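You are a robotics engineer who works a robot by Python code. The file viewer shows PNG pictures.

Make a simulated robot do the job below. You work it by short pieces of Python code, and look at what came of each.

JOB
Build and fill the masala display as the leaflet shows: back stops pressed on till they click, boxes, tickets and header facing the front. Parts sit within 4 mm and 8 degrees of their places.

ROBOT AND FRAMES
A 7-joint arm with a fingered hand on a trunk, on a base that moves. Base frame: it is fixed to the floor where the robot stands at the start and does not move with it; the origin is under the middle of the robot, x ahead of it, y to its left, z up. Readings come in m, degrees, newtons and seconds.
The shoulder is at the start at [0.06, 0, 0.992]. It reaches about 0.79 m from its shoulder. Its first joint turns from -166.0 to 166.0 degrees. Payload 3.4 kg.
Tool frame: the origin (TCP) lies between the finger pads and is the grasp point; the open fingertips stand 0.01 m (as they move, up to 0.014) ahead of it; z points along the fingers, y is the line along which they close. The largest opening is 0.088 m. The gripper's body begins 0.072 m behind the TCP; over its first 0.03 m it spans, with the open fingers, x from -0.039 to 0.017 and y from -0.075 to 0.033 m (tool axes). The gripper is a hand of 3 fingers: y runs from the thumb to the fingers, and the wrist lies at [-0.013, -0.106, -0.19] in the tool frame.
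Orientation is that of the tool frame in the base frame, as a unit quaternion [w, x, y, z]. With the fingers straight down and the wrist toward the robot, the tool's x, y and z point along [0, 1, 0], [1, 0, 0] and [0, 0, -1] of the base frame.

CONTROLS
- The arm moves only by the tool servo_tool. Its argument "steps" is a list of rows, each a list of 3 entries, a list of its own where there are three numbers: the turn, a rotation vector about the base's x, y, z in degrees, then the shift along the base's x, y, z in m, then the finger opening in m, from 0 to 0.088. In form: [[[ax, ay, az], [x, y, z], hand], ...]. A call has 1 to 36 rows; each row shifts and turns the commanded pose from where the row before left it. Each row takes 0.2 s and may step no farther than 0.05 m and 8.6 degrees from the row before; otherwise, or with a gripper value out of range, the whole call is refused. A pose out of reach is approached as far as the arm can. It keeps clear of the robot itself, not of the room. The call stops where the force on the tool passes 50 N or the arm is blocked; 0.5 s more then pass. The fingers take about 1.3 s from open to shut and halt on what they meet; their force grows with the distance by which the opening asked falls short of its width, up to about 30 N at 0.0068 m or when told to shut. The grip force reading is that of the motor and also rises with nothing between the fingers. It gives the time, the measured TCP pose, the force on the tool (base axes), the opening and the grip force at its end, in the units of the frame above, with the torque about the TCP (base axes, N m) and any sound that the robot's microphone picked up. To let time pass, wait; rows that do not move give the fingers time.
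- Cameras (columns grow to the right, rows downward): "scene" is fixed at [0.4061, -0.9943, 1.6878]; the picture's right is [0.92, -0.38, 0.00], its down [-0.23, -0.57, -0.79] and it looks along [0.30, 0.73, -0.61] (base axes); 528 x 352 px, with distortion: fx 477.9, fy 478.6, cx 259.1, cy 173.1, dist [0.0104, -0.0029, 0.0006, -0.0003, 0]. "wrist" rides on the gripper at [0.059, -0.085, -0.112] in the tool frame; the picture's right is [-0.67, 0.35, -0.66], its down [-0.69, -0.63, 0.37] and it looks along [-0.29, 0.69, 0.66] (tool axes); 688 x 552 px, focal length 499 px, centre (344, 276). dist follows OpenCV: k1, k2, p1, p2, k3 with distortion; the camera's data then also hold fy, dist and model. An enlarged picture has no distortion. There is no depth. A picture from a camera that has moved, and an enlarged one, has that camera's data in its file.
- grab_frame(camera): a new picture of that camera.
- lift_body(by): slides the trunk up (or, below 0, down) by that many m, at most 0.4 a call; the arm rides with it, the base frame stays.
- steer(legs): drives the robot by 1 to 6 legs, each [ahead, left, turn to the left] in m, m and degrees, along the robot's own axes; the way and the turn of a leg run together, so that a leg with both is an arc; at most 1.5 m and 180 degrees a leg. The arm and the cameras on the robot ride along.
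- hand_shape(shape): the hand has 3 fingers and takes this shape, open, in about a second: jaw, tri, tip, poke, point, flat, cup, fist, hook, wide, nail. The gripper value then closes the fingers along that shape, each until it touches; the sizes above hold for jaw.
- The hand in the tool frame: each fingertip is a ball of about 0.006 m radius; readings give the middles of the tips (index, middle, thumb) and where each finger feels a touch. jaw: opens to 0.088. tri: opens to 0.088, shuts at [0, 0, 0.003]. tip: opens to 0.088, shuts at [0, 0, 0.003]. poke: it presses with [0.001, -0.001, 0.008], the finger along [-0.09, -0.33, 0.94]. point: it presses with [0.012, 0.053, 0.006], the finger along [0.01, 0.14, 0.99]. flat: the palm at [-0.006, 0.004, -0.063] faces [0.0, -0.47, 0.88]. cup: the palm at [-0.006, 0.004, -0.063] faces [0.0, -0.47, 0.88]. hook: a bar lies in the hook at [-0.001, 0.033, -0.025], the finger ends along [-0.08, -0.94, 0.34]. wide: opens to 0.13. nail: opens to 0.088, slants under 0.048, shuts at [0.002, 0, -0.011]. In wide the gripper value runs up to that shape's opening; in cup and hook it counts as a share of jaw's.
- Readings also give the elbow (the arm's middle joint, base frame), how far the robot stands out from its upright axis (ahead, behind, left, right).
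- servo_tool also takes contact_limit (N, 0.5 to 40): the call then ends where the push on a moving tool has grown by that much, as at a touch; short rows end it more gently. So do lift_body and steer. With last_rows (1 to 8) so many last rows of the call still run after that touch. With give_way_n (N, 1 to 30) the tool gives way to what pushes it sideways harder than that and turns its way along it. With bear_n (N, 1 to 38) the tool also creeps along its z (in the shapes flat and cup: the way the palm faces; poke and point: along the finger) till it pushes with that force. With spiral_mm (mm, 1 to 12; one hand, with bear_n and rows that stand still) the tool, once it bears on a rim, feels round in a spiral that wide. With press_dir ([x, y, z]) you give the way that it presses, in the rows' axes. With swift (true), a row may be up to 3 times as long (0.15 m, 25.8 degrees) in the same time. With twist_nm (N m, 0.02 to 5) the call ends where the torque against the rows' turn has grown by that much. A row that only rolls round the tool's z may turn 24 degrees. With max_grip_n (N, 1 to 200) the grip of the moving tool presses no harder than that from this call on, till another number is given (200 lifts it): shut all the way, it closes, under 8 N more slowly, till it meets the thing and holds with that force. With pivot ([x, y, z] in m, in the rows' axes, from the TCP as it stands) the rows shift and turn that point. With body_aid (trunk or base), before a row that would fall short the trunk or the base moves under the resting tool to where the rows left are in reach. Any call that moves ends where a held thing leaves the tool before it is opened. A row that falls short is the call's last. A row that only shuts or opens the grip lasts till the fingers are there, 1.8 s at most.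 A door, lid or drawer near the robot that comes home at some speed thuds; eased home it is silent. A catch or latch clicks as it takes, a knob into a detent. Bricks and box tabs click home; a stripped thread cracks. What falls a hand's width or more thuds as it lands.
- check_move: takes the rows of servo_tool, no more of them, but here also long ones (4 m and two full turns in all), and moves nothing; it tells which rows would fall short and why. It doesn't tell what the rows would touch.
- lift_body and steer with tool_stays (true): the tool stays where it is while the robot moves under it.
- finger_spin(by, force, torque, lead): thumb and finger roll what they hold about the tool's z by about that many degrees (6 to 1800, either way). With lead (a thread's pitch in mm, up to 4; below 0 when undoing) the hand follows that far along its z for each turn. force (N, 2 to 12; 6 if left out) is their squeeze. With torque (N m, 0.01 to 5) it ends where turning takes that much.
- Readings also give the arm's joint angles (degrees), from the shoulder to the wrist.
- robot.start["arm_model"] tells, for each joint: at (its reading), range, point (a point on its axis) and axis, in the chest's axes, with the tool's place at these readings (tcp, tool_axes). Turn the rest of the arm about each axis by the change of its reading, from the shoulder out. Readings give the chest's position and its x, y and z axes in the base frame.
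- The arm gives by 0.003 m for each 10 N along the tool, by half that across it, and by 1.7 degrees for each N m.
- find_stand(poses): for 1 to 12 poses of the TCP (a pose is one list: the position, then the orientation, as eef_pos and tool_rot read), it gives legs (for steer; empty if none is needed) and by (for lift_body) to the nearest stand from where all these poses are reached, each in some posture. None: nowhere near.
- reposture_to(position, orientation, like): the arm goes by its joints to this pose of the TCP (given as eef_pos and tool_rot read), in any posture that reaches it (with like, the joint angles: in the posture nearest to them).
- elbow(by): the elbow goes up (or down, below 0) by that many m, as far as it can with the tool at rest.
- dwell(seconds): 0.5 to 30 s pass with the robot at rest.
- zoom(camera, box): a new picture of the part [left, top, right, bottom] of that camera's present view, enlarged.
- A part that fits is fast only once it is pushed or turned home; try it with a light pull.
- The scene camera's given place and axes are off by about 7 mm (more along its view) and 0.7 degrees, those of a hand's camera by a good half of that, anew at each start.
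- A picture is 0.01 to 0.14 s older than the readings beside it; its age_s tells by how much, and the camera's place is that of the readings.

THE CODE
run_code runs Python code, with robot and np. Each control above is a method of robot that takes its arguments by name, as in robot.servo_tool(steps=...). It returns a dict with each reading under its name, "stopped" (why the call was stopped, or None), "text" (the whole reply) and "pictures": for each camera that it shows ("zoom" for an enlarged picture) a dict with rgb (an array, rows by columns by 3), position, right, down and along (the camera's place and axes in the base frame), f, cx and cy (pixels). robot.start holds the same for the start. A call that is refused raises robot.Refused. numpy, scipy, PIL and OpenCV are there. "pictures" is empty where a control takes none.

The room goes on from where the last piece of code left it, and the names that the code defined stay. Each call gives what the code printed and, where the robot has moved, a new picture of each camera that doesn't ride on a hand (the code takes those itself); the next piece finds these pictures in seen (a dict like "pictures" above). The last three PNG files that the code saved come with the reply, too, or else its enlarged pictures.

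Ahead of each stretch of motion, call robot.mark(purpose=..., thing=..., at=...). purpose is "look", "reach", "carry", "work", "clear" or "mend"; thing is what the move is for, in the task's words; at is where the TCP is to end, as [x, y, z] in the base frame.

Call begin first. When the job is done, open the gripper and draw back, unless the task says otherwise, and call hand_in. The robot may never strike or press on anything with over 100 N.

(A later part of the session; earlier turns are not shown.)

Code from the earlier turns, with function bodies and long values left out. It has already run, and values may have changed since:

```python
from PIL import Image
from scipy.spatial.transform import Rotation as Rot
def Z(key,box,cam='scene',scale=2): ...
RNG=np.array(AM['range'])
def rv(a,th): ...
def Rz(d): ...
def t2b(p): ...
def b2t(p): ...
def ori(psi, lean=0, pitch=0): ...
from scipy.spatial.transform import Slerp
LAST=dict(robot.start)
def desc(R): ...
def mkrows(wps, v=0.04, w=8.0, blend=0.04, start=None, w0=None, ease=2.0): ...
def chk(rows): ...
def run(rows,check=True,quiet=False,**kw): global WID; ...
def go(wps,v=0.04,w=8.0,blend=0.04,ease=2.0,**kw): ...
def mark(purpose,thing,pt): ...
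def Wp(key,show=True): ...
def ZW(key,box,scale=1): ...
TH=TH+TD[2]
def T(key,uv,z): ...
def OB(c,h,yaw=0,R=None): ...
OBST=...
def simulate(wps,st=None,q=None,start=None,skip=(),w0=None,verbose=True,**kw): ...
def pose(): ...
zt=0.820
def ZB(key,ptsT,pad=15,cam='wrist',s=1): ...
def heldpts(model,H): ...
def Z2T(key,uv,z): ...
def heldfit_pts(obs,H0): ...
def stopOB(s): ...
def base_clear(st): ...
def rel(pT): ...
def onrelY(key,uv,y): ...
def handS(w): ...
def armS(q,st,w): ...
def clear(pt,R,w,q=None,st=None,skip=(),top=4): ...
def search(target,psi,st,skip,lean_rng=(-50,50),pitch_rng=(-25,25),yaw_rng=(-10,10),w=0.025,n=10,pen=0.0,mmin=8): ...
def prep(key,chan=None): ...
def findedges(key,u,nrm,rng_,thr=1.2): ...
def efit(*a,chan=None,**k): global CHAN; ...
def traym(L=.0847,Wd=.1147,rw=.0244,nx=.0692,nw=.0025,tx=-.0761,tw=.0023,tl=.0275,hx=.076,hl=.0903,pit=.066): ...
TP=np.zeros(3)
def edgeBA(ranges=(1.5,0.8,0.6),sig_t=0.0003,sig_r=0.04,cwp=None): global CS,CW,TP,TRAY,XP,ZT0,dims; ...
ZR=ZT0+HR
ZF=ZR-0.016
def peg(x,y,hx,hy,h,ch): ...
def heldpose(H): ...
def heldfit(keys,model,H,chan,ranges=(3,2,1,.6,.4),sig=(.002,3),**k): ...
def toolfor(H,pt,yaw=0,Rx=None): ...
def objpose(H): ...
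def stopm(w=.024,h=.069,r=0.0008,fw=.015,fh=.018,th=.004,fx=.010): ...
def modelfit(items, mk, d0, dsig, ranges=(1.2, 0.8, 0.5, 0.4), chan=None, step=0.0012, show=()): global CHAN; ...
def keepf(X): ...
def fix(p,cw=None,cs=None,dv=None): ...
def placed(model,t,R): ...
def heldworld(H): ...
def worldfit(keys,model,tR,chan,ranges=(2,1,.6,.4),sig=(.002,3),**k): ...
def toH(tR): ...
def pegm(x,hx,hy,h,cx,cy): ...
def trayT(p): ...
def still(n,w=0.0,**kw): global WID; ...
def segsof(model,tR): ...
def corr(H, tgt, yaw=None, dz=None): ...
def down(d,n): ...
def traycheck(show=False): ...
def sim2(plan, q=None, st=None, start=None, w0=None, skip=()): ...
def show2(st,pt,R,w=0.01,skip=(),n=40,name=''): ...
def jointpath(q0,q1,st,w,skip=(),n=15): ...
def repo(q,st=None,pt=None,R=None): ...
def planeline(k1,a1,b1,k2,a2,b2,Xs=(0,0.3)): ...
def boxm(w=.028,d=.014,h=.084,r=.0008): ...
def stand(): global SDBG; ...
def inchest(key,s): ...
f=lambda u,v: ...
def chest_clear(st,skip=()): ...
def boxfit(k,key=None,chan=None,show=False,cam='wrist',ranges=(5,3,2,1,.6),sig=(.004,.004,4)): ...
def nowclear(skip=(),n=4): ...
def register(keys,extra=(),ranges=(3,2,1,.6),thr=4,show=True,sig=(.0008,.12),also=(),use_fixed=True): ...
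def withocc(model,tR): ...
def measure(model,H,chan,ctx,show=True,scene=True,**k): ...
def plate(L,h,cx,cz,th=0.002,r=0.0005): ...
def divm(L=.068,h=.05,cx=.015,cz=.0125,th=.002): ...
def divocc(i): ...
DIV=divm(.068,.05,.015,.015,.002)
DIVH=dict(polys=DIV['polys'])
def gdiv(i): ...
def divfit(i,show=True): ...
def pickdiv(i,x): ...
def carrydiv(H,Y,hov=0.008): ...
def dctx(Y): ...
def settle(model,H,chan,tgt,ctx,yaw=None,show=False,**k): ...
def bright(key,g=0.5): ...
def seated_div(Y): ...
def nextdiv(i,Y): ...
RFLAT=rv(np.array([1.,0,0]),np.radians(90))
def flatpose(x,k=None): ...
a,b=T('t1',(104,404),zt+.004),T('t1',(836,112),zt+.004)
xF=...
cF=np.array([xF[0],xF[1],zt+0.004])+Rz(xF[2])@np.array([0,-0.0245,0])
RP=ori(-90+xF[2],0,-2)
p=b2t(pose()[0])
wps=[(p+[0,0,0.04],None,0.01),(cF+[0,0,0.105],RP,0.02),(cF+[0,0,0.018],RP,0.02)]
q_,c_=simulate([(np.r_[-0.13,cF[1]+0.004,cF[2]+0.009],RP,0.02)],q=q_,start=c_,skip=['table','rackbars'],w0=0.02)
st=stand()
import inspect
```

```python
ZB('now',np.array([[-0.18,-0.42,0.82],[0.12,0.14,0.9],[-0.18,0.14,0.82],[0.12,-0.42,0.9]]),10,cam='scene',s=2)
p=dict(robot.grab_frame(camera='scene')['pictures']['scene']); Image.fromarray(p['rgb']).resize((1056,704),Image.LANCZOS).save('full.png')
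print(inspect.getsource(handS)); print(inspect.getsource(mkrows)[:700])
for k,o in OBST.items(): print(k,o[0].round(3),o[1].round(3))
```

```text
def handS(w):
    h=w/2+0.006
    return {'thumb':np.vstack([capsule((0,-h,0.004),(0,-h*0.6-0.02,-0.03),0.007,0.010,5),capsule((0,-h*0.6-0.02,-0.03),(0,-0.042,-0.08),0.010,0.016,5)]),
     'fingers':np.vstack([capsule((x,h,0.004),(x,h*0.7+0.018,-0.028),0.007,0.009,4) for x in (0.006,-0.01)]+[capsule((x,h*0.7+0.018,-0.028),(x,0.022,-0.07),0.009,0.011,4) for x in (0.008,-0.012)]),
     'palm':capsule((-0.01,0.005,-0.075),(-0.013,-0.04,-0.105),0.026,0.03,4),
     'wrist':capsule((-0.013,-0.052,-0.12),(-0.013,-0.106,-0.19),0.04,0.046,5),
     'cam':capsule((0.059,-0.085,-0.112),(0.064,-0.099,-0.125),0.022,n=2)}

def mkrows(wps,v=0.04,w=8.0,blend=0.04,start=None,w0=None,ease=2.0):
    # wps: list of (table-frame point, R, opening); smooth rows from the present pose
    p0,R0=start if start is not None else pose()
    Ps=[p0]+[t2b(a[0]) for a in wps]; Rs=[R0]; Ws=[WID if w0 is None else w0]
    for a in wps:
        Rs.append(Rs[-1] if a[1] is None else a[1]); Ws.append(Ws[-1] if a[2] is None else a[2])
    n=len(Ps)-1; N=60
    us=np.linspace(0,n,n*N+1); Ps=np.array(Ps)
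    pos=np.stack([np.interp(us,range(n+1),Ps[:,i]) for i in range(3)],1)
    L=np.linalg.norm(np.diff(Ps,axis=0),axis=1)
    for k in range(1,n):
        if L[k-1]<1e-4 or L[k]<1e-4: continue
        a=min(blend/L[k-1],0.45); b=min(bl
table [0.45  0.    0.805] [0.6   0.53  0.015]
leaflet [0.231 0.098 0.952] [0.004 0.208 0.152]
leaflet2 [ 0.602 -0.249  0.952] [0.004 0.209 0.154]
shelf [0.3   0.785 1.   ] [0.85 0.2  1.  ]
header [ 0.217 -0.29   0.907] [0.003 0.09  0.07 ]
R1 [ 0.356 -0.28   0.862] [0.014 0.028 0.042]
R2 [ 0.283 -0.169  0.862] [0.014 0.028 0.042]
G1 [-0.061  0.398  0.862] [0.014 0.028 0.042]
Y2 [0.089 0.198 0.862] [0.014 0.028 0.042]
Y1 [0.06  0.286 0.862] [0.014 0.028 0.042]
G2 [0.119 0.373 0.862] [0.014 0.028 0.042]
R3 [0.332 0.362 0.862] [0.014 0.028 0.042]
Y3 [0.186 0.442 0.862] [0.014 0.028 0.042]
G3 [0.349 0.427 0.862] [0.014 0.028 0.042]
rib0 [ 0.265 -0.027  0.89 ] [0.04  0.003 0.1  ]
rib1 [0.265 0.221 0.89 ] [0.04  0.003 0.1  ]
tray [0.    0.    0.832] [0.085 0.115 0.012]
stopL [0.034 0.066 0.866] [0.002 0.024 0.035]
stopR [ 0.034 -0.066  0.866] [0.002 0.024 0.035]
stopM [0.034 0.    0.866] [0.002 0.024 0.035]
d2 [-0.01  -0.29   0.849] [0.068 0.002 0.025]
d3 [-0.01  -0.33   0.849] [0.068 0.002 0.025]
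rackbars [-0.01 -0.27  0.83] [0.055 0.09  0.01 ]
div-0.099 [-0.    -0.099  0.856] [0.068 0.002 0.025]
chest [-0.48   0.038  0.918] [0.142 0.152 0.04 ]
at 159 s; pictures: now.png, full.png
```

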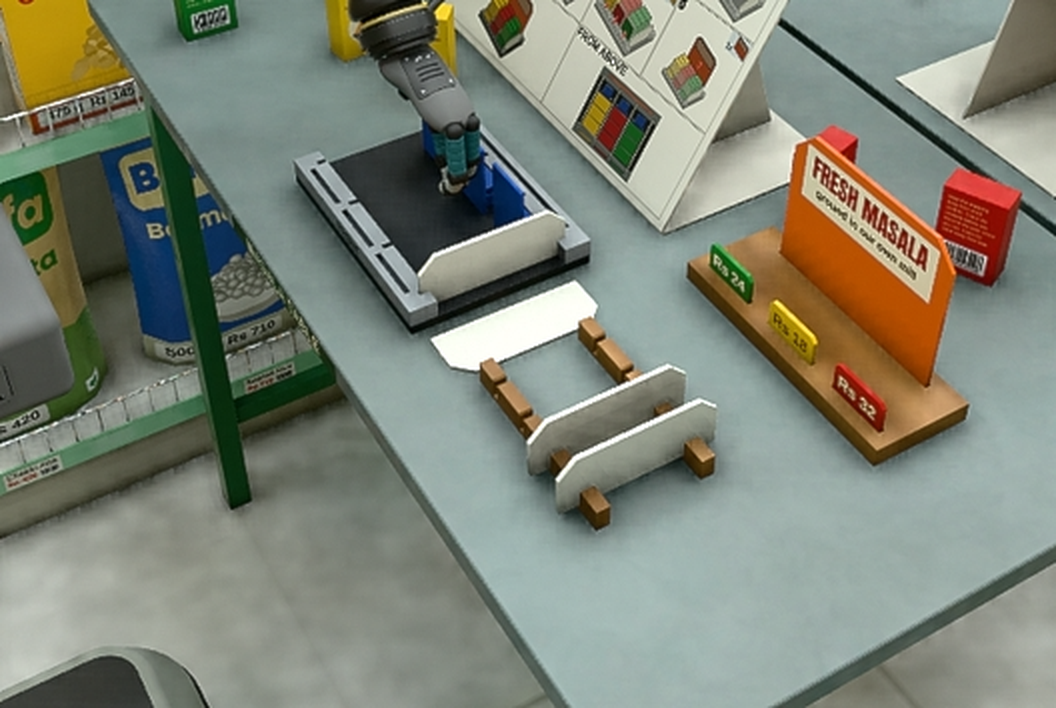

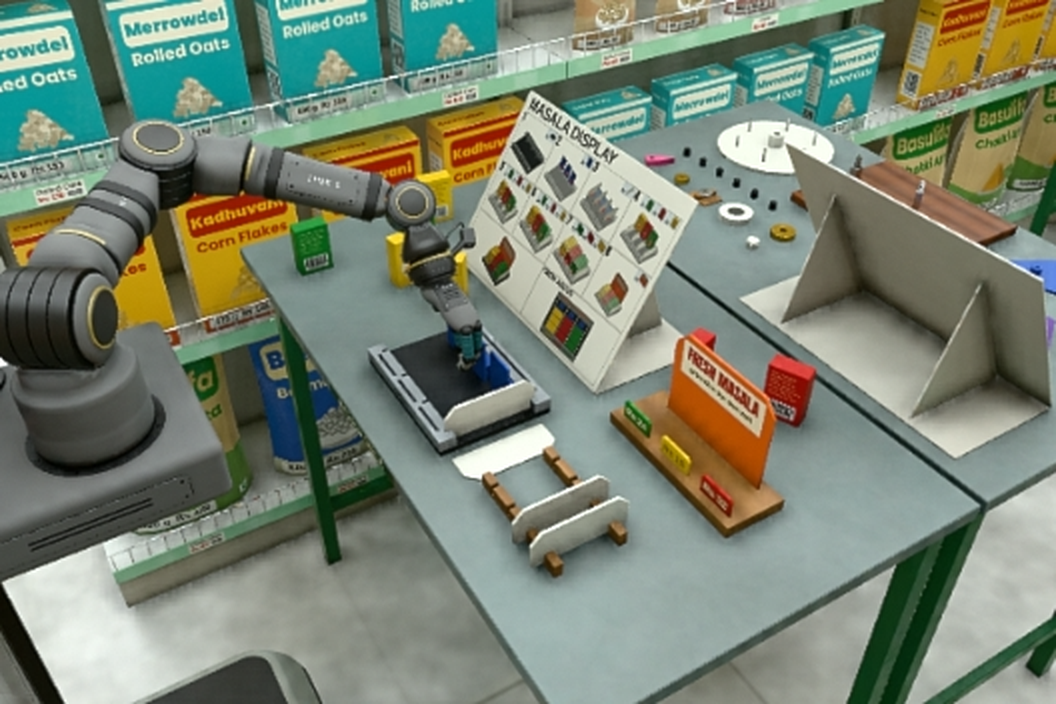

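```python
RP=ori(-90,0,-2)
p=b2t(pose()[0])
pp=np.array([0.005,-0.156,0.8325])
wps1=[(np.r_[p[:2],0.925],None,0),(np.r_[pp[:2],0.925],RP,0),(pp+[0,0,0.004],RP,0)]
q1,c1=simulate(wps1,skip=['table','rackbars'],blend=0.025)
pe=pp+[-0.123,0,0]
q2,c2=simulate([(pe,RP,0)],q=q1,start=c1,skip=['table','rackbars'])
def Rgr(ap,roll=90): return Rz(TH)@rv(np.array([1.,0,0]),np.radians(roll))@Rz(-TH)@ori(-90,ap,-3)
print(np.round(Rz(-TH)@Rgr(40),2))
g=np.array([-0.172,-0.160,0.822])
for lean in (25,35,45):
    print('lean',lean)
    Rg=Rgr(lean); zt_=(Rz(-TH)@Rg)[:,2]
    pre=g-zt_*0.045
    wps=[(pe+[0,0,0.03],RP,0),(pe+[-0.04,-0.06,0.06],Rgr(lean*0.3,50),0.02),(pre+[0,0,0.0],Rg,0.03),(g,Rg,0.03)]
    q3,c3=simulate(wps,q=q2,start=c2,skip=['rackbars'],blend=0.02,w0=0)
    for mid in ([-0.06,-0.22,0.96],[-0.03,-0.2,0.97]):
        ins=np.array([-0.042,-0.033,ZF+0.033])
        wps=[(g+[0,0,0.11],Rg,0),(np.array(mid),Rgr(lean,30),0),(ins+[0,0,0.09],Rgr(lean,0),0),(ins,Rgr(lean,0),0)]
        q4,c4=simulate(wps,q=q3,start=c3,skip=['rackbars','table'],blend=0.03,w0=0)
```

```text
8 rows; q [-38.  82. -66.  88.  41.  44.  68.] margin 36 elb [-0.23  0.14  1.14] [(0.01, 'thumb', 'div-0.099'), (0.015, 'thumb', 'tray'), (0.02, 'fingers', 'stopR'), (0.021, 'thumb', 'stopR'), (0.024, 'fingers', 'stopM'), (0.025, 'thumb', 'stopM')]
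6 rows; q [-50.  70. -62. 121.  46.  25.  58.] margin 26 elb [-0.27  0.18  1.19] [(0.009, 'thumb', 'div-0.099'), (0.014, 'thumb', 'tray'), (0.021, 'cam', 'stopR'), (0.026, 'palm', 'div-0.099'), (0.027, 'thumb', 'stopR'), (0.032, 'wrist', 'div-0.099')]
[[ 0.77 -0.03  0.64]
 [-0.64 -0.04  0.76]
 [ 0.   -1.   -0.05]]
lean 25
16 rows; q [ 35.  64. -27. 101.  69.  79.   7.] margin 23 elb [-0.26 -0.15  1.2 ] [(0.009, 'fingers', 'table'), (0.011, 'thumb', 'table'), (0.034, 'thumb', 'tray'), (0.037, 'palm', 'table'), (0.043, 'thumb', 'div-0.099'), (0.047, 'fingers', 'tray')]
19 rows; q [-73.  72. -64. 120.  39.  22.  96.] margin 20 elb [-0.35  0.23  1.18] [(0.005, 'fingers', 'tray'), (0.009, 'thumb', 'tray'), (0.034, 'fingers', 'div-0.099'), (0.053, 'palm', 'div-0.099'), (0.058, 'palm', 'tray'), (0.06, 'fingers', 'stopR')]
19 rows; q [-72.  70. -63. 120.  35.  21.  99.] margin 22 elb [-0.35  0.23  1.19] [(0.005, 'fingers', 'tray'), (0.009, 'thumb', 'tray'), (0.034, 'fingers', 'div-0.099'), (0.053, 'palm', 'div-0.099'), (0.058, 'palm', 'tray'), (0.06, 'fingers', 'stopR')]
lean 35
16 rows; q [ 36.  62. -26. 109.  75.  75.   7.] margin 22 elb [-0.27 -0.15  1.21] [(0.008, 'fingers', 'table'), (0.011, 'thumb', 'table'), (0.034, 'thumb', 'tray'), (0.043, 'thumb', 'div-0.099'), (0.047, 'fingers', 'tray'), (0.047, 'palm', 'table')]
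19 rows; q [-80.  80. -65. 125.  62.  16.  88.] margin 14 elb [-0.38  0.25  1.15] [(0.004, 'fingers', 'tray'), (0.009, 'thumb', 'tray'), (0.034, 'fingers', 'div-0.099'), (0.05, 'palm', 'tray'), (0.052, 'palm', 'div-0.099'), (0.06, 'fingers', 'stopR')]
19 rows; q [-78.  77. -64. 125.  53.  14.  95.] margin 16 elb [-0.38  0.25  1.16] [(0.004, 'fingers', 'tray'), (0.009, 'thumb', 'tray'), (0.034, 'fingers', 'div-0.099'), (0.05, 'palm', 'tray'), (0.052, 'palm', 'div-0.099'), (0.06, 'fingers', 'stopR')]
lean 45
17 rows; q [ 38.  59. -25. 116.  83.  72.   6.] margin 22 elb [-0.27 -0.15  1.22] [(0.009, 'fingers', 'table'), (0.011, 'thumb', 'table'), (0.034, 'thumb', 'tray'), (0.043, 'thumb', 'div-0.099'), (0.047, 'fingers', 'tray'), (0.054, 'cam', 'div-0.099')]
19 rows; q [-79.  76. -58. 128. 164.  -2.  -7.] margin 0 elb [-0.38  0.25  1.16] [(0.003, 'fingers', 'tray'), (0.01, 'thumb', 'tray'), (0.034, 'fingers', 'div-0.099'), (0.042, 'palm', 'tray'), (0.051, 'palm', 'div-0.099'), (0.06, 'fingers', 'stopR')]
19 rows; q [-79.  76. -58. 128. 164.  -2.  -7.] margin 0 elb [-0.38  0.25  1.16] [(0.003, 'fingers', 'tray'), (0.01, 'thumb', 'tray'), (0.034, 'fingers', 'div-0.099'), (0.042, 'palm', 'tray'), (0.051, 'palm', 'div-0.099'), (0.06, 'fingers', 'stopR')]
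at 159 s; pictures: none, as the robot has not moved
```

```python
mark('mend','fallen divider',pp)
p=b2t(pose()[0])
wps1=[(np.r_[p[:2],0.925],None,0),(np.r_[pp[0],-0.157,0.925],RP,0),(np.r_[pp[0],-0.157,0.842],RP,0)]
go(wps1,v=0.035,blend=0.025)
print(LAST['fingertips'])
Wp('w')
ZB('sc1',np.array([[-0.18,-0.25,0.82],[0.08,-0.08,0.9],[-0.18,-0.08,0.82],[0.08,-0.25,0.9]]),5,cam='scene',s=1)
```

```text
t=161.3 stop=None T=[ 0.0056 -0.1549  0.8411] (read [ 0.0067 -0.154   0.8421]) plp=[-90.23   0.32  -1.91] F=[-0.9, 0.6, 0.6] M=[0.01, 0.0, 0.01] w=0.0 g=8.7
   q [-38.4, 81.2, -66.5, 87.9, 40.5, 44.4, 68.0] elb [-0.234  0.141  1.142] stand [-0.517  0.001  0.35   1.115]
    {'stops so far': 2}
[[0.0058, 0.0032, 0.0019], [-0.0089, 0.0044, 0.0015], [-0.0007, -0.0018, 0.0011]]
at 161 s; pictures: scene, w.png, sc1.png
```

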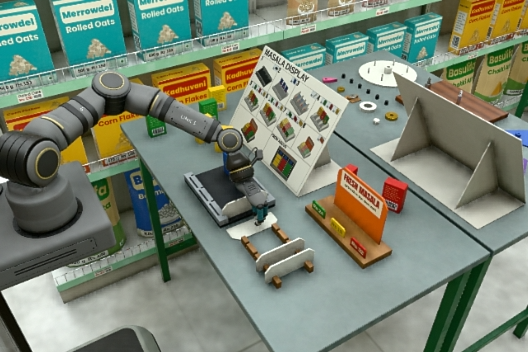

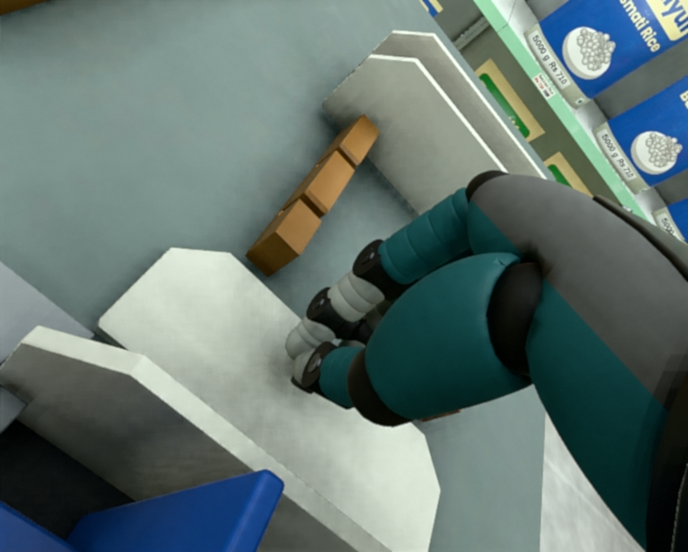

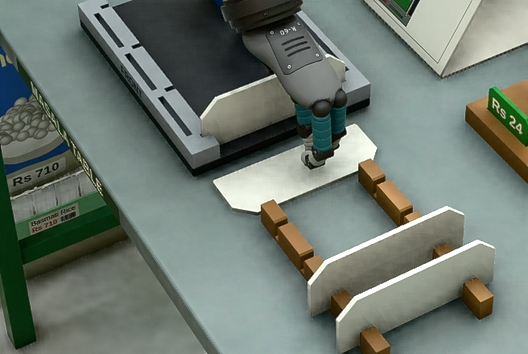

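```python
for uv in [(544,420),(542,490),(540.5,550)]: print(T('w',uv,zt))
ZW('e1',[480,380,620,552],1)
for uv in [(123,208),(180,290),(222,352),(30,70)]: print(T('sc1',uv,zt))
for uv in [(98,322),(171,248),(231,252),(440,490),(424,432)]: print(T('w',uv,zt+0.004))
```

```text
[-0.1459 -0.2469  0.82  ]
[-0.1471 -0.2058  0.82  ]
[-0.1481 -0.1769  0.82  ]
[-0.1482 -0.1155  0.82  ]
[-0.1474 -0.2159  0.82  ]
[-0.1475 -0.2843  0.82  ]
[-0.1477  0.0818  0.82  ]
[ 0.0606 -0.1289  0.824 ]
[ 0.0605 -0.1625  0.824 ]
[ 0.0454 -0.178   0.824 ]
[-0.0742 -0.1617  0.824 ]
[-0.059  -0.1777  0.824 ]
at 161 s; pictures: e1.png
```

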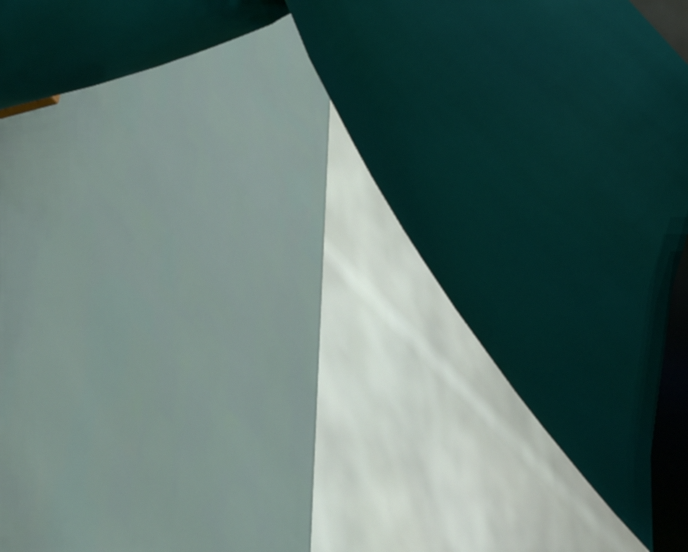

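```python
mark('mend','fallen divider',[-0.116,-0.155,0.832])
rows=[[[0,0,0],(Rz(TH)@np.array([0,-0.0003,-0.003])).tolist(),0] for _ in range(4)]
r=run(rows,contact_limit=2.5)
print(LAST['fingertips'])
```

```text
t=162.8 stop=stopped in row 4: the force on the tool changed by as much as was asked; the commanded pose now lies on the row's line, as far along as the tool got T=[ 0.007  -0.1573  0.8336] (read [ 0.0072 -0.155   0.8331]) plp=[-90.2    0.32  -2.02] F=[0.3, 0.2, 0.6] M=[0.01, 0.0, -0.02] w=0.0 g=8.8
   q [-37.6, 82.1, -65.7, 87.0, 40.7, 43.8, 68.5] elb [-0.232  0.135  1.136] stand [-0.517  0.001  0.35   1.115]
    {'stops so far': 2, 'stopped in row 4': "the force on the tool changed by as much as was asked; the commanded pose now lies on the row's line, as far along as the tool got"}
[[0.0058, 0.0032, 0.0019], [-0.0089, 0.0044, 0.0015], [-0.0007, -0.0018, 0.0011]]
at 163 s; pictures: scene
```

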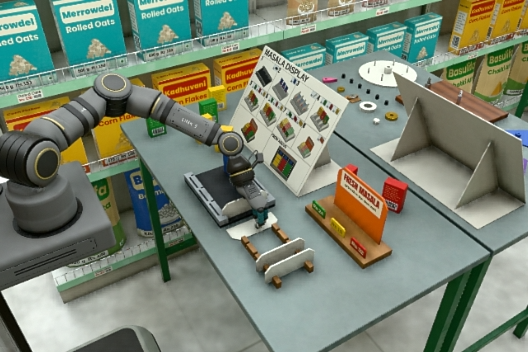

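```python
d=np.array([0,0.3,0.7]+[1]*9+[0.7,0.3]); d=d/d.sum()*0.119
rows=[[[0,0,0],[0,0,0],0]]+[[[0,0,0],(Rz(TH)@np.array([-a,0,0])).tolist(),0] for a in d]
r=run(rows,bear_n=3)
Wp('w')
ZB('sc1',np.array([[-0.25,-0.25,0.82],[0.02,-0.08,0.9],[-0.25,-0.08,0.82],[0.02,-0.25,0.9]]),5,cam='scene',s=1)
```

```text
t=166.2 stop=None T=[-0.112  -0.1578  0.8332] (read [-0.1116 -0.1558  0.8337]) plp=[-90.05   0.37  -1.92] F=[-0.2, 0.8, 2.6] M=[-0.02, 0.01, 0.01] w=0.0 g=8.7
   q [-49.0, 69.4, -61.2, 119.9, 44.1, 25.1, 59.2] elb [-0.272  0.167  1.19 ] stand [-0.517  0.001  0.35   1.115]
    {'stops so far': 2}
at 166 s; pictures: scene, w.png, sc1.png
```

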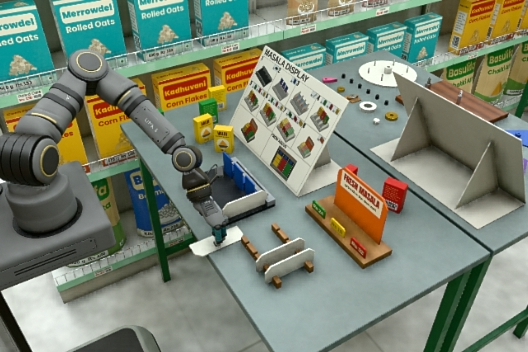

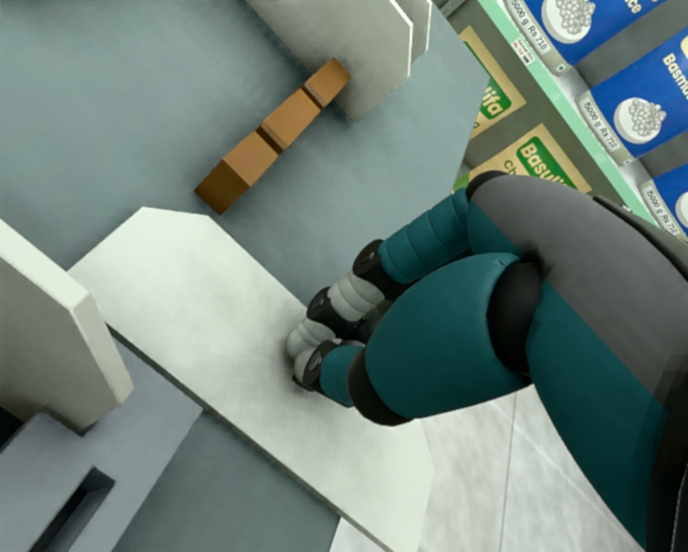

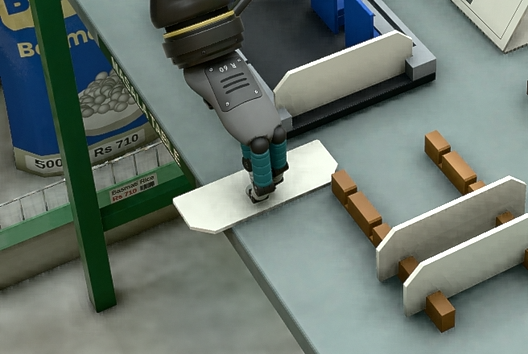

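```python
for uv in [(142,207),(208,215),(434,467)]: print(T('w',uv,zt+0.004))
print('edge',T('w',(340,517),zt),T('w',(330,551),zt))
for uv in [(173,199),(190,227),(216,232),(319,140)]: print(T('sc1',uv,zt+0.004))
xF=efit(['w','sc1'],DIV,flatpose,np.array([-0.123,-0.129,0]),[.004,.004,3],ranges=(4,3,2,1,.6),show=True)
print(xF)
```

```text
[-0.0431 -0.1634  0.824 ]
[-0.0579 -0.1788  0.824 ]
[-0.1782 -0.1649  0.824 ]
edge [-0.1483 -0.1293  0.82  ] [-0.1489 -0.1193  0.82  ]
[-0.1785 -0.1303  0.824 ]
[-0.1793 -0.1655  0.824 ]
[-0.1637 -0.1811  0.824 ]
[-0.0432 -0.131   0.824 ]
  w: n=41 miss=151 med=0.116mm
  sc1: n=108 miss=172 med=0.123mm
  fit [-0.1271 -0.1291  0.0876] +- [0.0004 0.0001 0.1556]
[-0.1271 -0.1291  0.0876]
at 166 s; pictures: w.png, sc1.png
```

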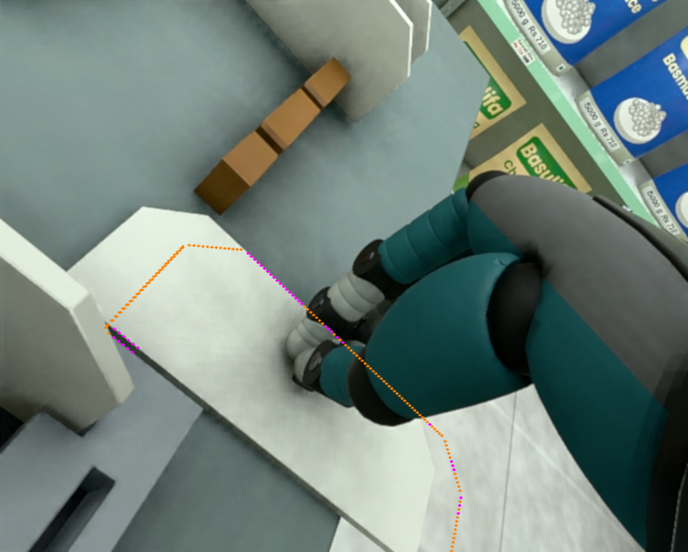

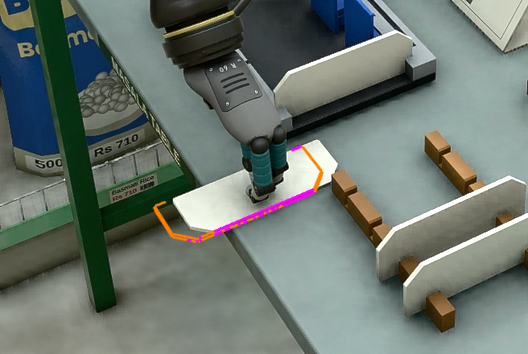

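```python
mark('mend','fallen divider',[-0.132,-0.157,0.833])
d=np.array([0.5,1,1,1,0.5]); d=d/d.sum()*0.020
rows=[[[0,0,0],(Rz(TH)@np.array([-a,0,0])).tolist(),0] for a in d]
r=run(rows,bear_n=3)
Wp('w')
ZB('sc1',np.array([[-0.25,-0.25,0.82],[0.02,-0.08,0.9],[-0.25,-0.08,0.82],[0.02,-0.25,0.9]]),5,cam='scene',s=1)
xF=efit(['w','sc1'],DIV,flatpose,np.array([-0.128,-0.1295,0.3]),[.004,.004,3],ranges=(4,3,2,1,.6),show=True)
```

```text
t=167.6 stop=None T=[-0.131  -0.1579  0.8339] (read [-0.1309 -0.1574  0.8339]) plp=[-90.26   0.44  -2.1 ] F=[0.4, 0.9, 2.1] M=[0.01, -0.03, -0.02] w=0.0 g=9.3
   q [-50.0, 67.1, -60.4, 124.5, 44.6, 21.9, 57.8] elb [-0.277  0.173  1.203] stand [-0.517  0.001  0.35   1.115]
    {'stops so far': 2}
  w: n=72 miss=96 med=0.383mm
  sc1: n=242 miss=38 med=0.187mm
  fit [-0.1307 -0.1293 -0.0528] +- [0.0001 0.0001 0.0972]
at 168 s; pictures: scene, w.png, sc1.png
```

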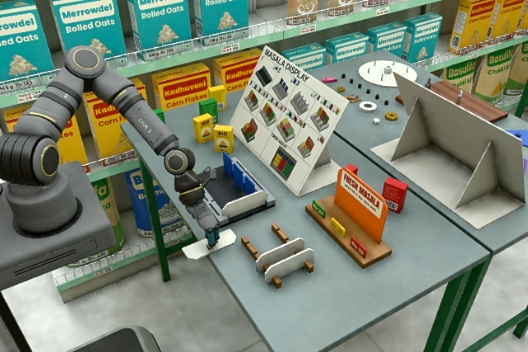

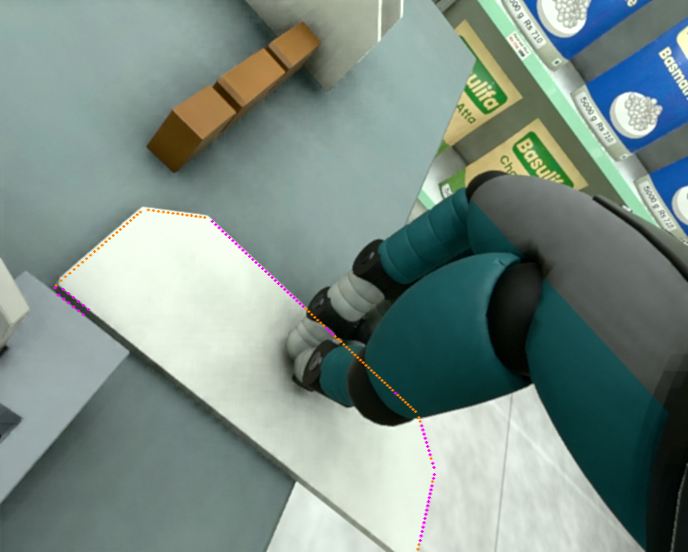

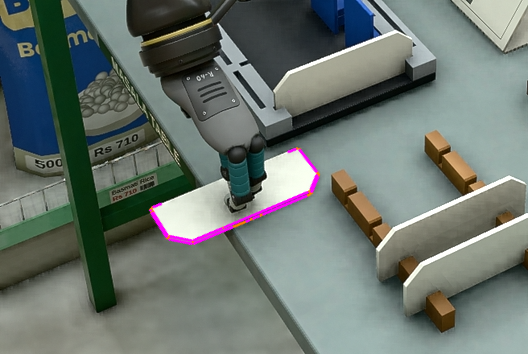

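```python
def Rgr(ap,roll=90,pitch=-4): return Rz(TH)@rv(np.array([1.,0,0]),np.radians(roll))@Rz(-TH)@ori(-90,ap,pitch)
OBST['flat']=OB([xF[0],xF[1]-0.025,0.822],[.068,.025,.002])
g=np.array([-0.1705,-0.160,0.8228]); LEAN=28
Rg=Rgr(LEAN); zt_=(Rz(-TH)@Rg)[:,2]; zt_[2]=0
pre=g-zt_*0.05
p=b2t(pose()[0])
wps=[(p+[0,0,0.035],None,0),(np.array([-0.185,-0.215,0.885]),Rgr(LEAN*0.4,55),0.02),(pre,Rg,0.03),(g-zt_*0.028,Rg,0.03)]
simulate(wps[1:],start=(t2b(wps[0][0]),pose()[1]),skip=['rackbars'],blend=0.02,w0=0)
rows=mkrows(wps,blend=0.02)
print(chk(rows))
mark('mend','fallen divider',g)
run(rows)
Wp('w')
ZB('sc1',np.array([[-0.3,-0.3,0.82],[0.02,-0.08,0.9],[-0.3,-0.08,0.82],[0.02,-0.3,0.9]]),5,cam='scene',s=1)
print(LAST['fingertips'])
```

```text
15 rows; q [ 39.  64. -27. 100.  67.  78.   8.] margin 18 elb [-0.27 -0.17  1.2 ] [(0.011, 'fingers', 'flat'), (0.012, 'thumb', 'flat'), (0.02, 'fingers', 'table'), (0.032, 'thumb', 'table'), (0.047, 'palm', 'flat'), (0.052, 'palm', 'table')]
(True, 'every row is in reach\nfingertips at the last pose, as now bent (base frame): [[0.552, -0.21, 0.818], [0.538, -0.206, 0.817], [0.545, -0.209, 0.823]]')
t=171.0 stop=None T=[-0.1875 -0.1849  0.8221] (read [-0.1862 -0.1829  0.8216]) plp=[-115.39   29.71   85.53] F=[-0.7, -0.4, 0.3] M=[-0.01, -0.01, 0.0] w=0.031 g=0.1
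   q [39.7, 64.2, -26.3, 100.1, 66.6, 77.8, 7.6] elb [-0.275 -0.168  1.203] stand [-0.517  0.001  0.35   1.116]
    {'stops so far': 2}
[[0.0055, 0.0202, 0.0034], [-0.0092, 0.0212, 0.0029], [-0.0002, -0.0216, 0.0014]]
at 171 s; pictures: scene, w.png, sc1.png
```

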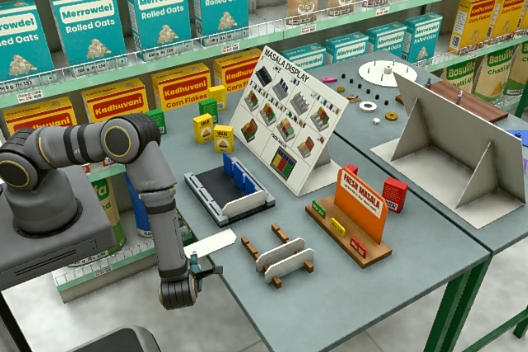

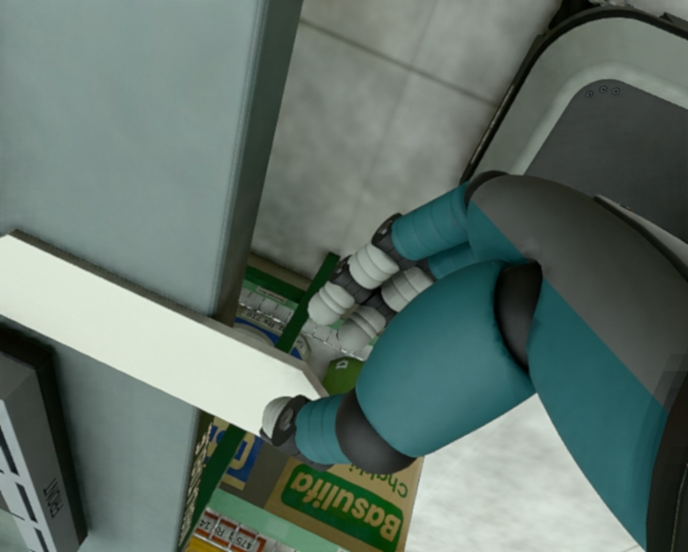

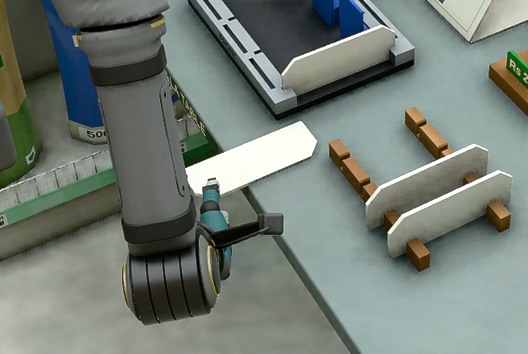

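```python
Wp('w',False)
x2=efit(['w'],DIV,lambda x,k:(t2b([x[0],x[1],zt+0.002+x[3]]),Rz(TH+x[2])@RFLAT),np.r_[xF,0],[.002,.002,.5,.002],ranges=(4,3,2,1,.6),show=True)
print(x2, b2t(pose()[0]))
```

```text
w: n=153 miss=103 med=0.038mm
  fit [-0.1309 -0.1307  0.1959  0.0009] +- [0.0002 0.0004 0.1047 0.0003]
[-0.1309 -0.1307  0.1959  0.0009] [-0.1875 -0.1849  0.8221]
at 171 s; pictures: w.png
```

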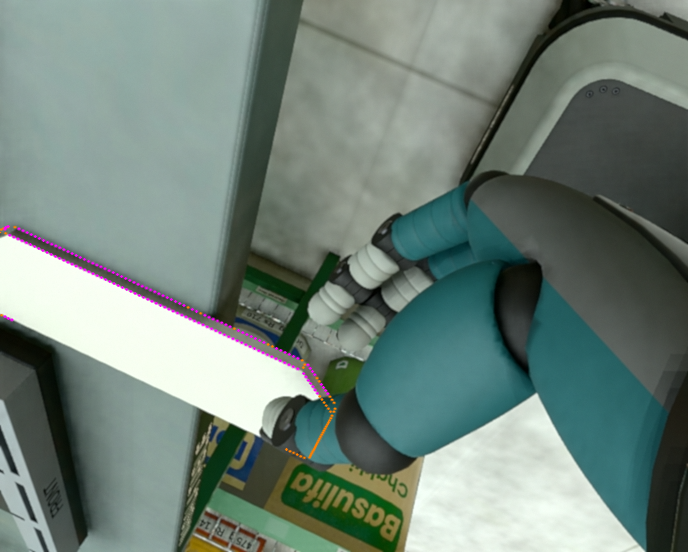

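```python
g=np.array([-0.170,-0.1610,0.8230])
mark('mend','fallen divider',g)
rows=mkrows([(g,Rg,0.016)],v=0.012,ease=1)+[[[0,0,0],[0,0,0],0.012],[[0,0,0],[0,0,0],0.0]]
run(rows,max_grip_n=12); print(LAST['fingertips']); print(LAST['text'][-600:])
Wp('w',False)
ZB('sc1',np.array([[-0.22,-0.2,0.82],[-0.05,-0.11,0.85],[-0.22,-0.11,0.82],[-0.05,-0.2,0.85]]),5,cam='scene',s=1)
tR=worldfit(['w','sc1'],DIV,flatpose(x2),None,ranges=(3,2,1),show=True)
H=toH(tR); print(objpose(H))
```

```text
t=174.1 stop=None T=[-0.1694 -0.1609  0.8204] (read [-0.1679 -0.1611  0.8211]) plp=[-114.41   44.43   84.61] F=[0.4, -0.3, 0.3] M=[0.0, 0.02, 0.01] w=0.0025 g=11.7
   q [36.8, 62.5, -24.2, 103.4, 69.0, 74.7, 8.3] elb [-0.267 -0.156  1.21 ] stand [-0.517  0.001  0.353  1.116]
    {'mean force': [-0.12, -0.05, 0.41], 'touch': [[0.0055, 0.0009, 0.003], [-0.01, 0.0014, 0.0014], [0.0002, -0.0033, 0.0021]], 'stops so far': 2}
[[0.0054, 0.0054, 0.0029], [-0.0105, 0.0051, 0.003], [0.0, -0.007, 0.0018]]
 jaw
fingertips: [[0.0054, 0.0054, 0.0029], [-0.0105, 0.0051, 0.003], [0.0, -0.007, 0.0018]]
touch: [[0.0055, 0.0009, 0.003], [-0.01, 0.0014, 0.0014], [0.0002, -0.0033, 0.0021]]
joint angles: [36.8, 62.5, -24.2, 103.4, 69.0, 74.7, 8.3]
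elbow: [0.4606, -0.1964, 1.2096]
joints allow a turn about the tool's z of: [80.0, -170.0]
trunk travel left (down, up): [-0.589, 0.001]
robot x, y, heading: [0.189, -0.079, 9.2]
stands out: [0.362, 0.27, 0.273, 0.377]
chest position: [0.1897, -0.0799, 1.1157]
chest axes: [[0.9873, 0.1586, 0.0004], [-0.1586, 0.9874, 0.0], [-0.0004, -0.0001, 1.0]]
stops so far: 2
  w: n=200 miss=56 med=0.115mm
  sc1: n=159 miss=121 med=0.199mm
  fit [-0.0001  0.0033 -0.001   0.9341  0.083   0.4683] +- [0.0002 0.0004 0.0003 0.2857 0.2344 0.2723]
  at [-0.1305 -0.1274  0.821 ] yaw,pitch,roll [ 0.66 -0.07 90.94]
(array([-0.1305, -0.1274,  0.821 ]), array([ 0.6637, -0.0681, 90.9353]))
at 174 s; pictures: scene, w.png, sc1.png
```

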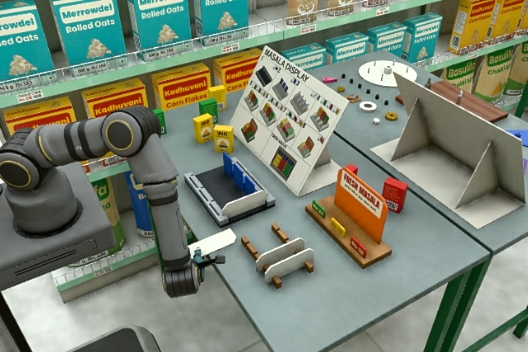

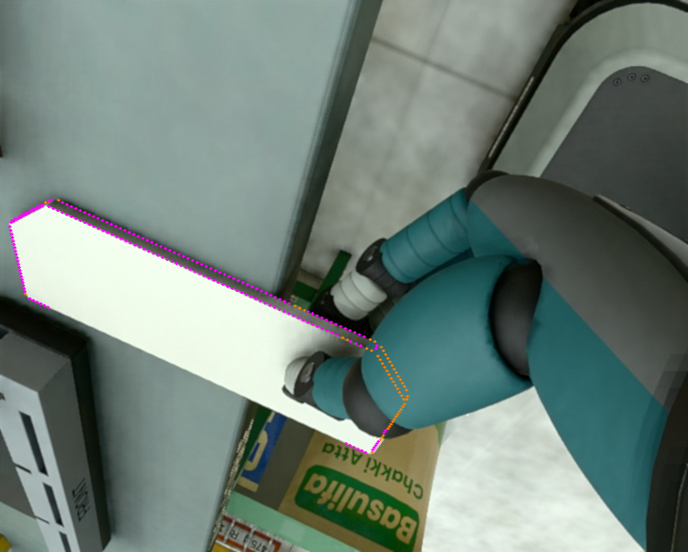

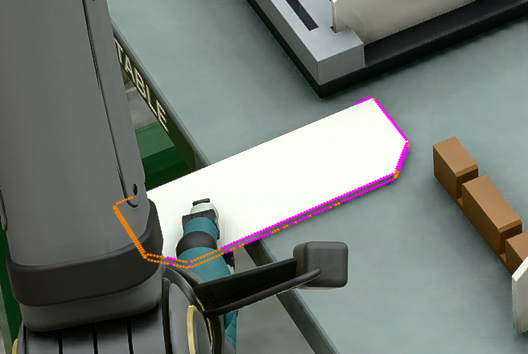

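```python
OBST.pop('flat',None)
p=b2t(pose()[0])
mark('mend','fallen divider',trayT((-0.04,-0.033,ZF+0.033)))
go([(p+[0.002,0,0.03],None,0)],v=0.01,ease=1.5)
print(LAST['fingertips'],LAST.get('touch'))
ZB('h1',heldpts(DIVH,H)); ZB('h2',heldpts(DIVH,H),pad=8,cam='scene')
tR=worldfit(['h1','h2'],DIVH,heldworld(H),None,ranges=(5,4,3,2,1),show=True)
H2=toH(tR); print(objpose(H),objpose(H2))
```

```text
t=175.5 stop=None T=[-0.1658 -0.1612  0.8504] (read [-0.1656 -0.1613  0.8518]) plp=[-114.5    42.74   84.71] F=[0.2, -0.1, -0.8] M=[-0.03, -0.01, 0.0] w=0.0021 g=11.7
   q [35.4, 56.9, -25.6, 106.4, 67.0, 76.0, 10.7] elb [-0.273 -0.143  1.235] stand [-0.517  0.001  0.35   1.116]
    {'touch': [[0.0052, 0.0021, 0.0029], [-0.0087, 0.0013, 0.0028], [0.0003, -0.0014, 0.0021]], 'stops so far': 2}
[[0.0043, 0.0055, 0.0026], [-0.0085, 0.0049, 0.0032], [0.0004, -0.0065, 0.002]] [[0.0052, 0.0021, 0.0029], [-0.0087, 0.0013, 0.0028], [0.0003, -0.0014, 0.0021]]
  h1: n=280 miss=54 med=0.060mm
  h2: n=253 miss=105 med=0.073mm
  fit [ 0.0001 -0.0023 -0.0014 -0.2184  3.2295 -2.2372] +- [0.0001 0.0002 0.0002 0.1054 0.1626 0.2092]
  at [-0.1272 -0.1299  0.8496] yaw,pitch,roll [-1.47  3.18 91.17]
(array([-0.1269, -0.1277,  0.851 ]), array([ 0.7608, -0.043 , 90.9113])) (array([-0.1272, -0.1299,  0.8496]), array([-1.4699,  3.1833, 91.1702]))
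at 175 s; pictures: scene, h1.png, h2.png
```

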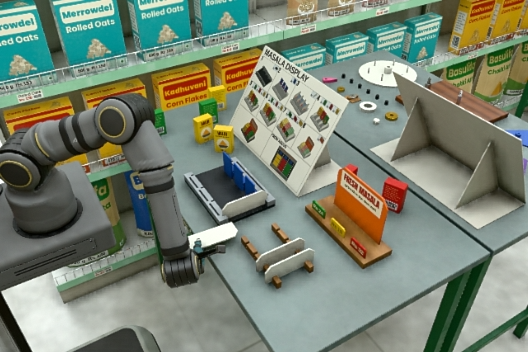

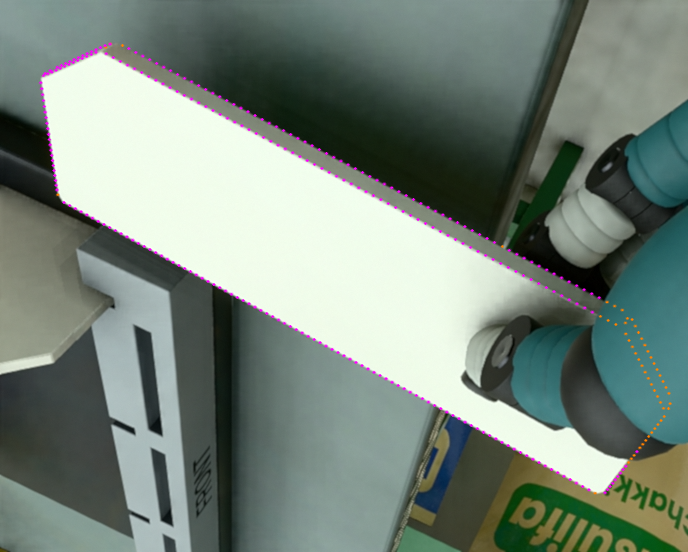

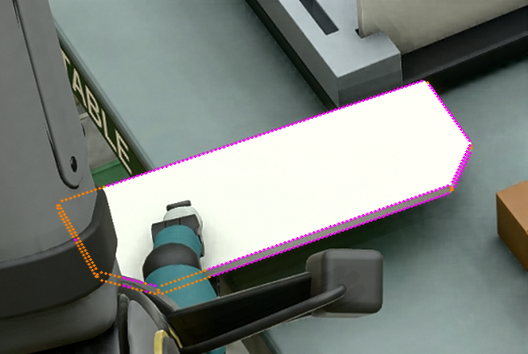

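```python
H=H2
Y=-0.033
tgt=trayT((0,Y,0.912)); pt,R=toolfor(H,tgt,TP[2]); print(pt,desc(R))
p=b2t(pose()[0]); R0=pose()[1]
sl=Slerp([0,1],Rot.from_matrix(np.array([R0,R])))
wps=[(np.array([-0.15,-0.175,0.915]),None,0),(np.array([-0.07,-0.19,0.955]),sl(0.55).as_matrix(),0),(pt+[0,-0.02,0.008],R,0),(pt,R,0)]
simulate(wps,skip=['rackbars'],blend=0.025)
rows=mkrows(wps,v=0.03,w=7,blend=0.025); print(chk(rows))
run(rows)
print(LAST['fingertips'],LAST.get('touch'))
ZB('h1',heldpts(DIVH,H),pad=30); ZB('h2',heldpts(DIVH,H),pad=8,cam='scene')
tR=worldfit(['h1','h2'],DIVH,heldworld(H),None,ranges=(7,5,4,3,2,1),show=True)
H2=toH(tR); print(objpose(H),objpose(H2))
```

```text
[-0.0378 -0.0332  0.9443] [-88.31  26.71  -4.24]
16 rows; q [-80.  63. -76. 124.  28.  24.  95.] margin 18 elb [-0.38  0.23  1.23] [(0.019, 'fingers', 'table'), (0.04, 'thumb', 'table'), (0.044, 'palm', 'table'), (0.056, 'fingers', 'div-0.099'), (0.063, 'thumb', 'div-0.099'), (0.069, 'fingers', 'stopR')]
(True, 'every row is in reach\nfingertips at the last pose, as now bent (base frame): [[0.673, -0.042, 0.946], [0.662, -0.045, 0.94], [0.667, -0.032, 0.944]]')
t=179.6 stop=None T=[-0.0383 -0.0316  0.9469] (read [-0.039  -0.032   0.9469]) plp=[-88.71  26.72  -4.4 ] F=[0.1, 0.4, 0.3] M=[-0.02, -0.02, 0.0] w=0.0017 g=11.6
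   q [-80.3, 63.1, -76.2, 124.5, 29.0, 24.8, 94.4] elb [-0.384  0.231  1.226] stand [-0.517  0.002  0.353  1.116]
    {'touch': [[0.0053, 0.002, 0.0035], [-0.0085, 0.0011, 0.0016], [-0.0001, -0.0014, 0.0028]], 'stops so far': 2}
[[0.0043, 0.0055, 0.0026], [-0.0087, 0.0037, 0.003], [0.0004, -0.0065, 0.002]] [[0.0053, 0.002, 0.0035], [-0.0085, 0.0011, 0.0016], [-0.0001, -0.0014, 0.0028]]
  h1: n=255 miss=64 med=0.138mm
  h2: n=291 miss=67 med=0.154mm
  fit [-0.0034 -0.0028 -0.0059 -0.2737  5.5127 -2.1448] +- [0.0001 0.0001 0.0001 0.1267 0.0872 0.0757]
  at [-0.0043 -0.0335  0.9087] yaw,pitch,roll [-2.49  5.49  0.26]
(array([-0.0005, -0.0313,  0.9146]), array([-0.3685, -0.0138, -0.1766])) (array([-0.0043, -0.0335,  0.9087]), array([-2.4941,  5.4881,  0.2603]))
at 180 s; pictures: scene, h1.png, h2.png
```

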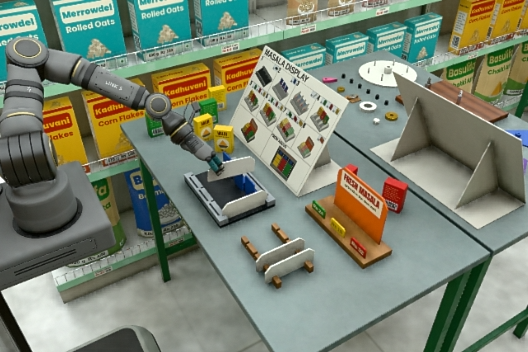

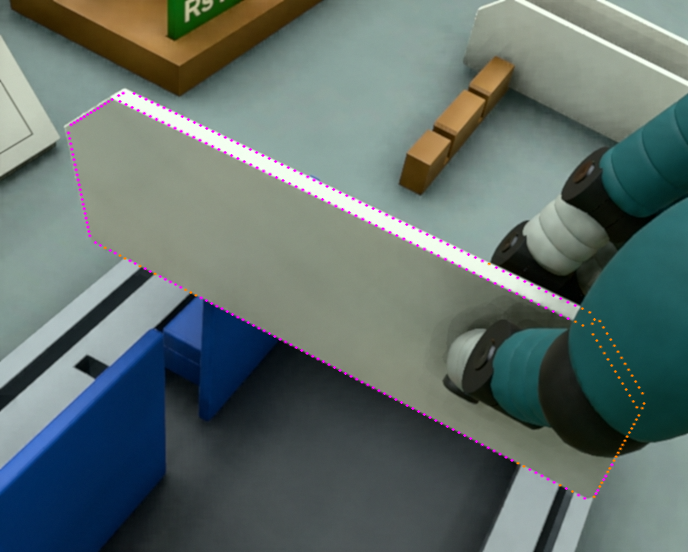

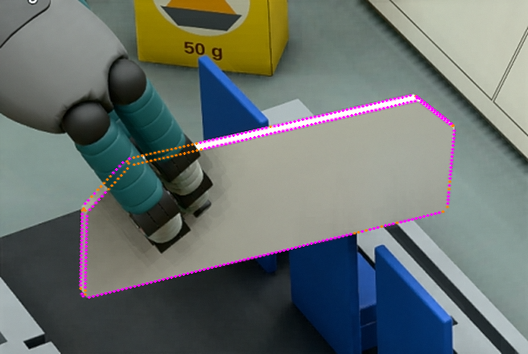

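```python
H=H2
tgt=trayT((0,Y,ZR+0.005)); pt,R=toolfor(H,tgt,TP[2]); print(pt,desc(R))
p=b2t(pose()[0])
mark('carry','divider',pt-[0,0,0.02])
wps=[(np.r_[pt[:2],p[2]-0.008],R,0),(pt,R,0)]
simulate(wps,skip=['rackbars','table','tray'],blend=0.006)
go(wps,v=0.018,w=4,blend=0.006,ease=1.5)
print(LAST['fingertips'],LAST.get('touch'))
H2=measure(DIVH,H,None,dctx(Y),ranges=(5,4,3,2,1)); print('err',((objpose(H2)[0]-tgt)*1000).round(2),objpose(H2)[1])
```

```text
[-0.0376 -0.0319  0.8868] [-86.68  32.24  -4.67]
5 rows; q [-77.  70. -65. 126.  36.  11. 100.] margin 19 elb [-0.37  0.24  1.19] [(0.041, 'fingers', 'div-0.099'), (0.055, 'fingers', 'stopR'), (0.057, 'fingers', 'stopM'), (0.061, 'thumb', 'stopM'), (0.063, 'thumb', 'div-0.099'), (0.063, 'thumb', 'stopR')]
t=181.3 stop=None T=[-0.0397 -0.0345  0.8859] (read [-0.0376 -0.0336  0.8855]) plp=[-86.52  32.14  -4.48] F=[0.0, -0.2, 1.6] M=[-0.02, 0.01, 0.0] w=0.0017 g=12.0
   q [-76.6, 69.2, -64.4, 126.5, 36.0, 9.9, 98.9] elb [-0.371  0.234  1.194] stand [-0.517  0.001  0.35   1.116]
    {'touch': [[0.0051, 0.0016, 0.0033], [-0.0085, 0.0006, 0.0017], [0.0004, -0.0022, 0.0011]], 'stops so far': 2}
[[0.0043, 0.0055, 0.0026], [-0.0087, 0.0037, 0.003], [0.0004, -0.0065, 0.002]] [[0.0051, 0.0016, 0.0033], [-0.0085, 0.0006, 0.0017], [0.0004, -0.0022, 0.0011]]
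  reg h4: n=335 med=0.099mm  reg h1: n=261 med=0.108mm dv [-1.6288  0.2684  0.0373] [-0.1372 -0.0173  0.0148]
  h1: n=239 miss=50 med=0.144mm
  h2: n=265 miss=68 med=0.130mm
  fit [ 0.0008  0.0021  0.0002 -0.2657  0.3331  0.214 ] +- [0.0001 0.0001 0.0001 0.1272 0.0926 0.0856]
  at [-0.0011 -0.033   0.8514] yaw,pitch,roll [0.38 0.48 0.02]
err [-1.05 -0.45 -0.75] [0.3789 0.4787 0.0231]
at 181 s; pictures: scene, h4.png, h1.png, h2.png
```

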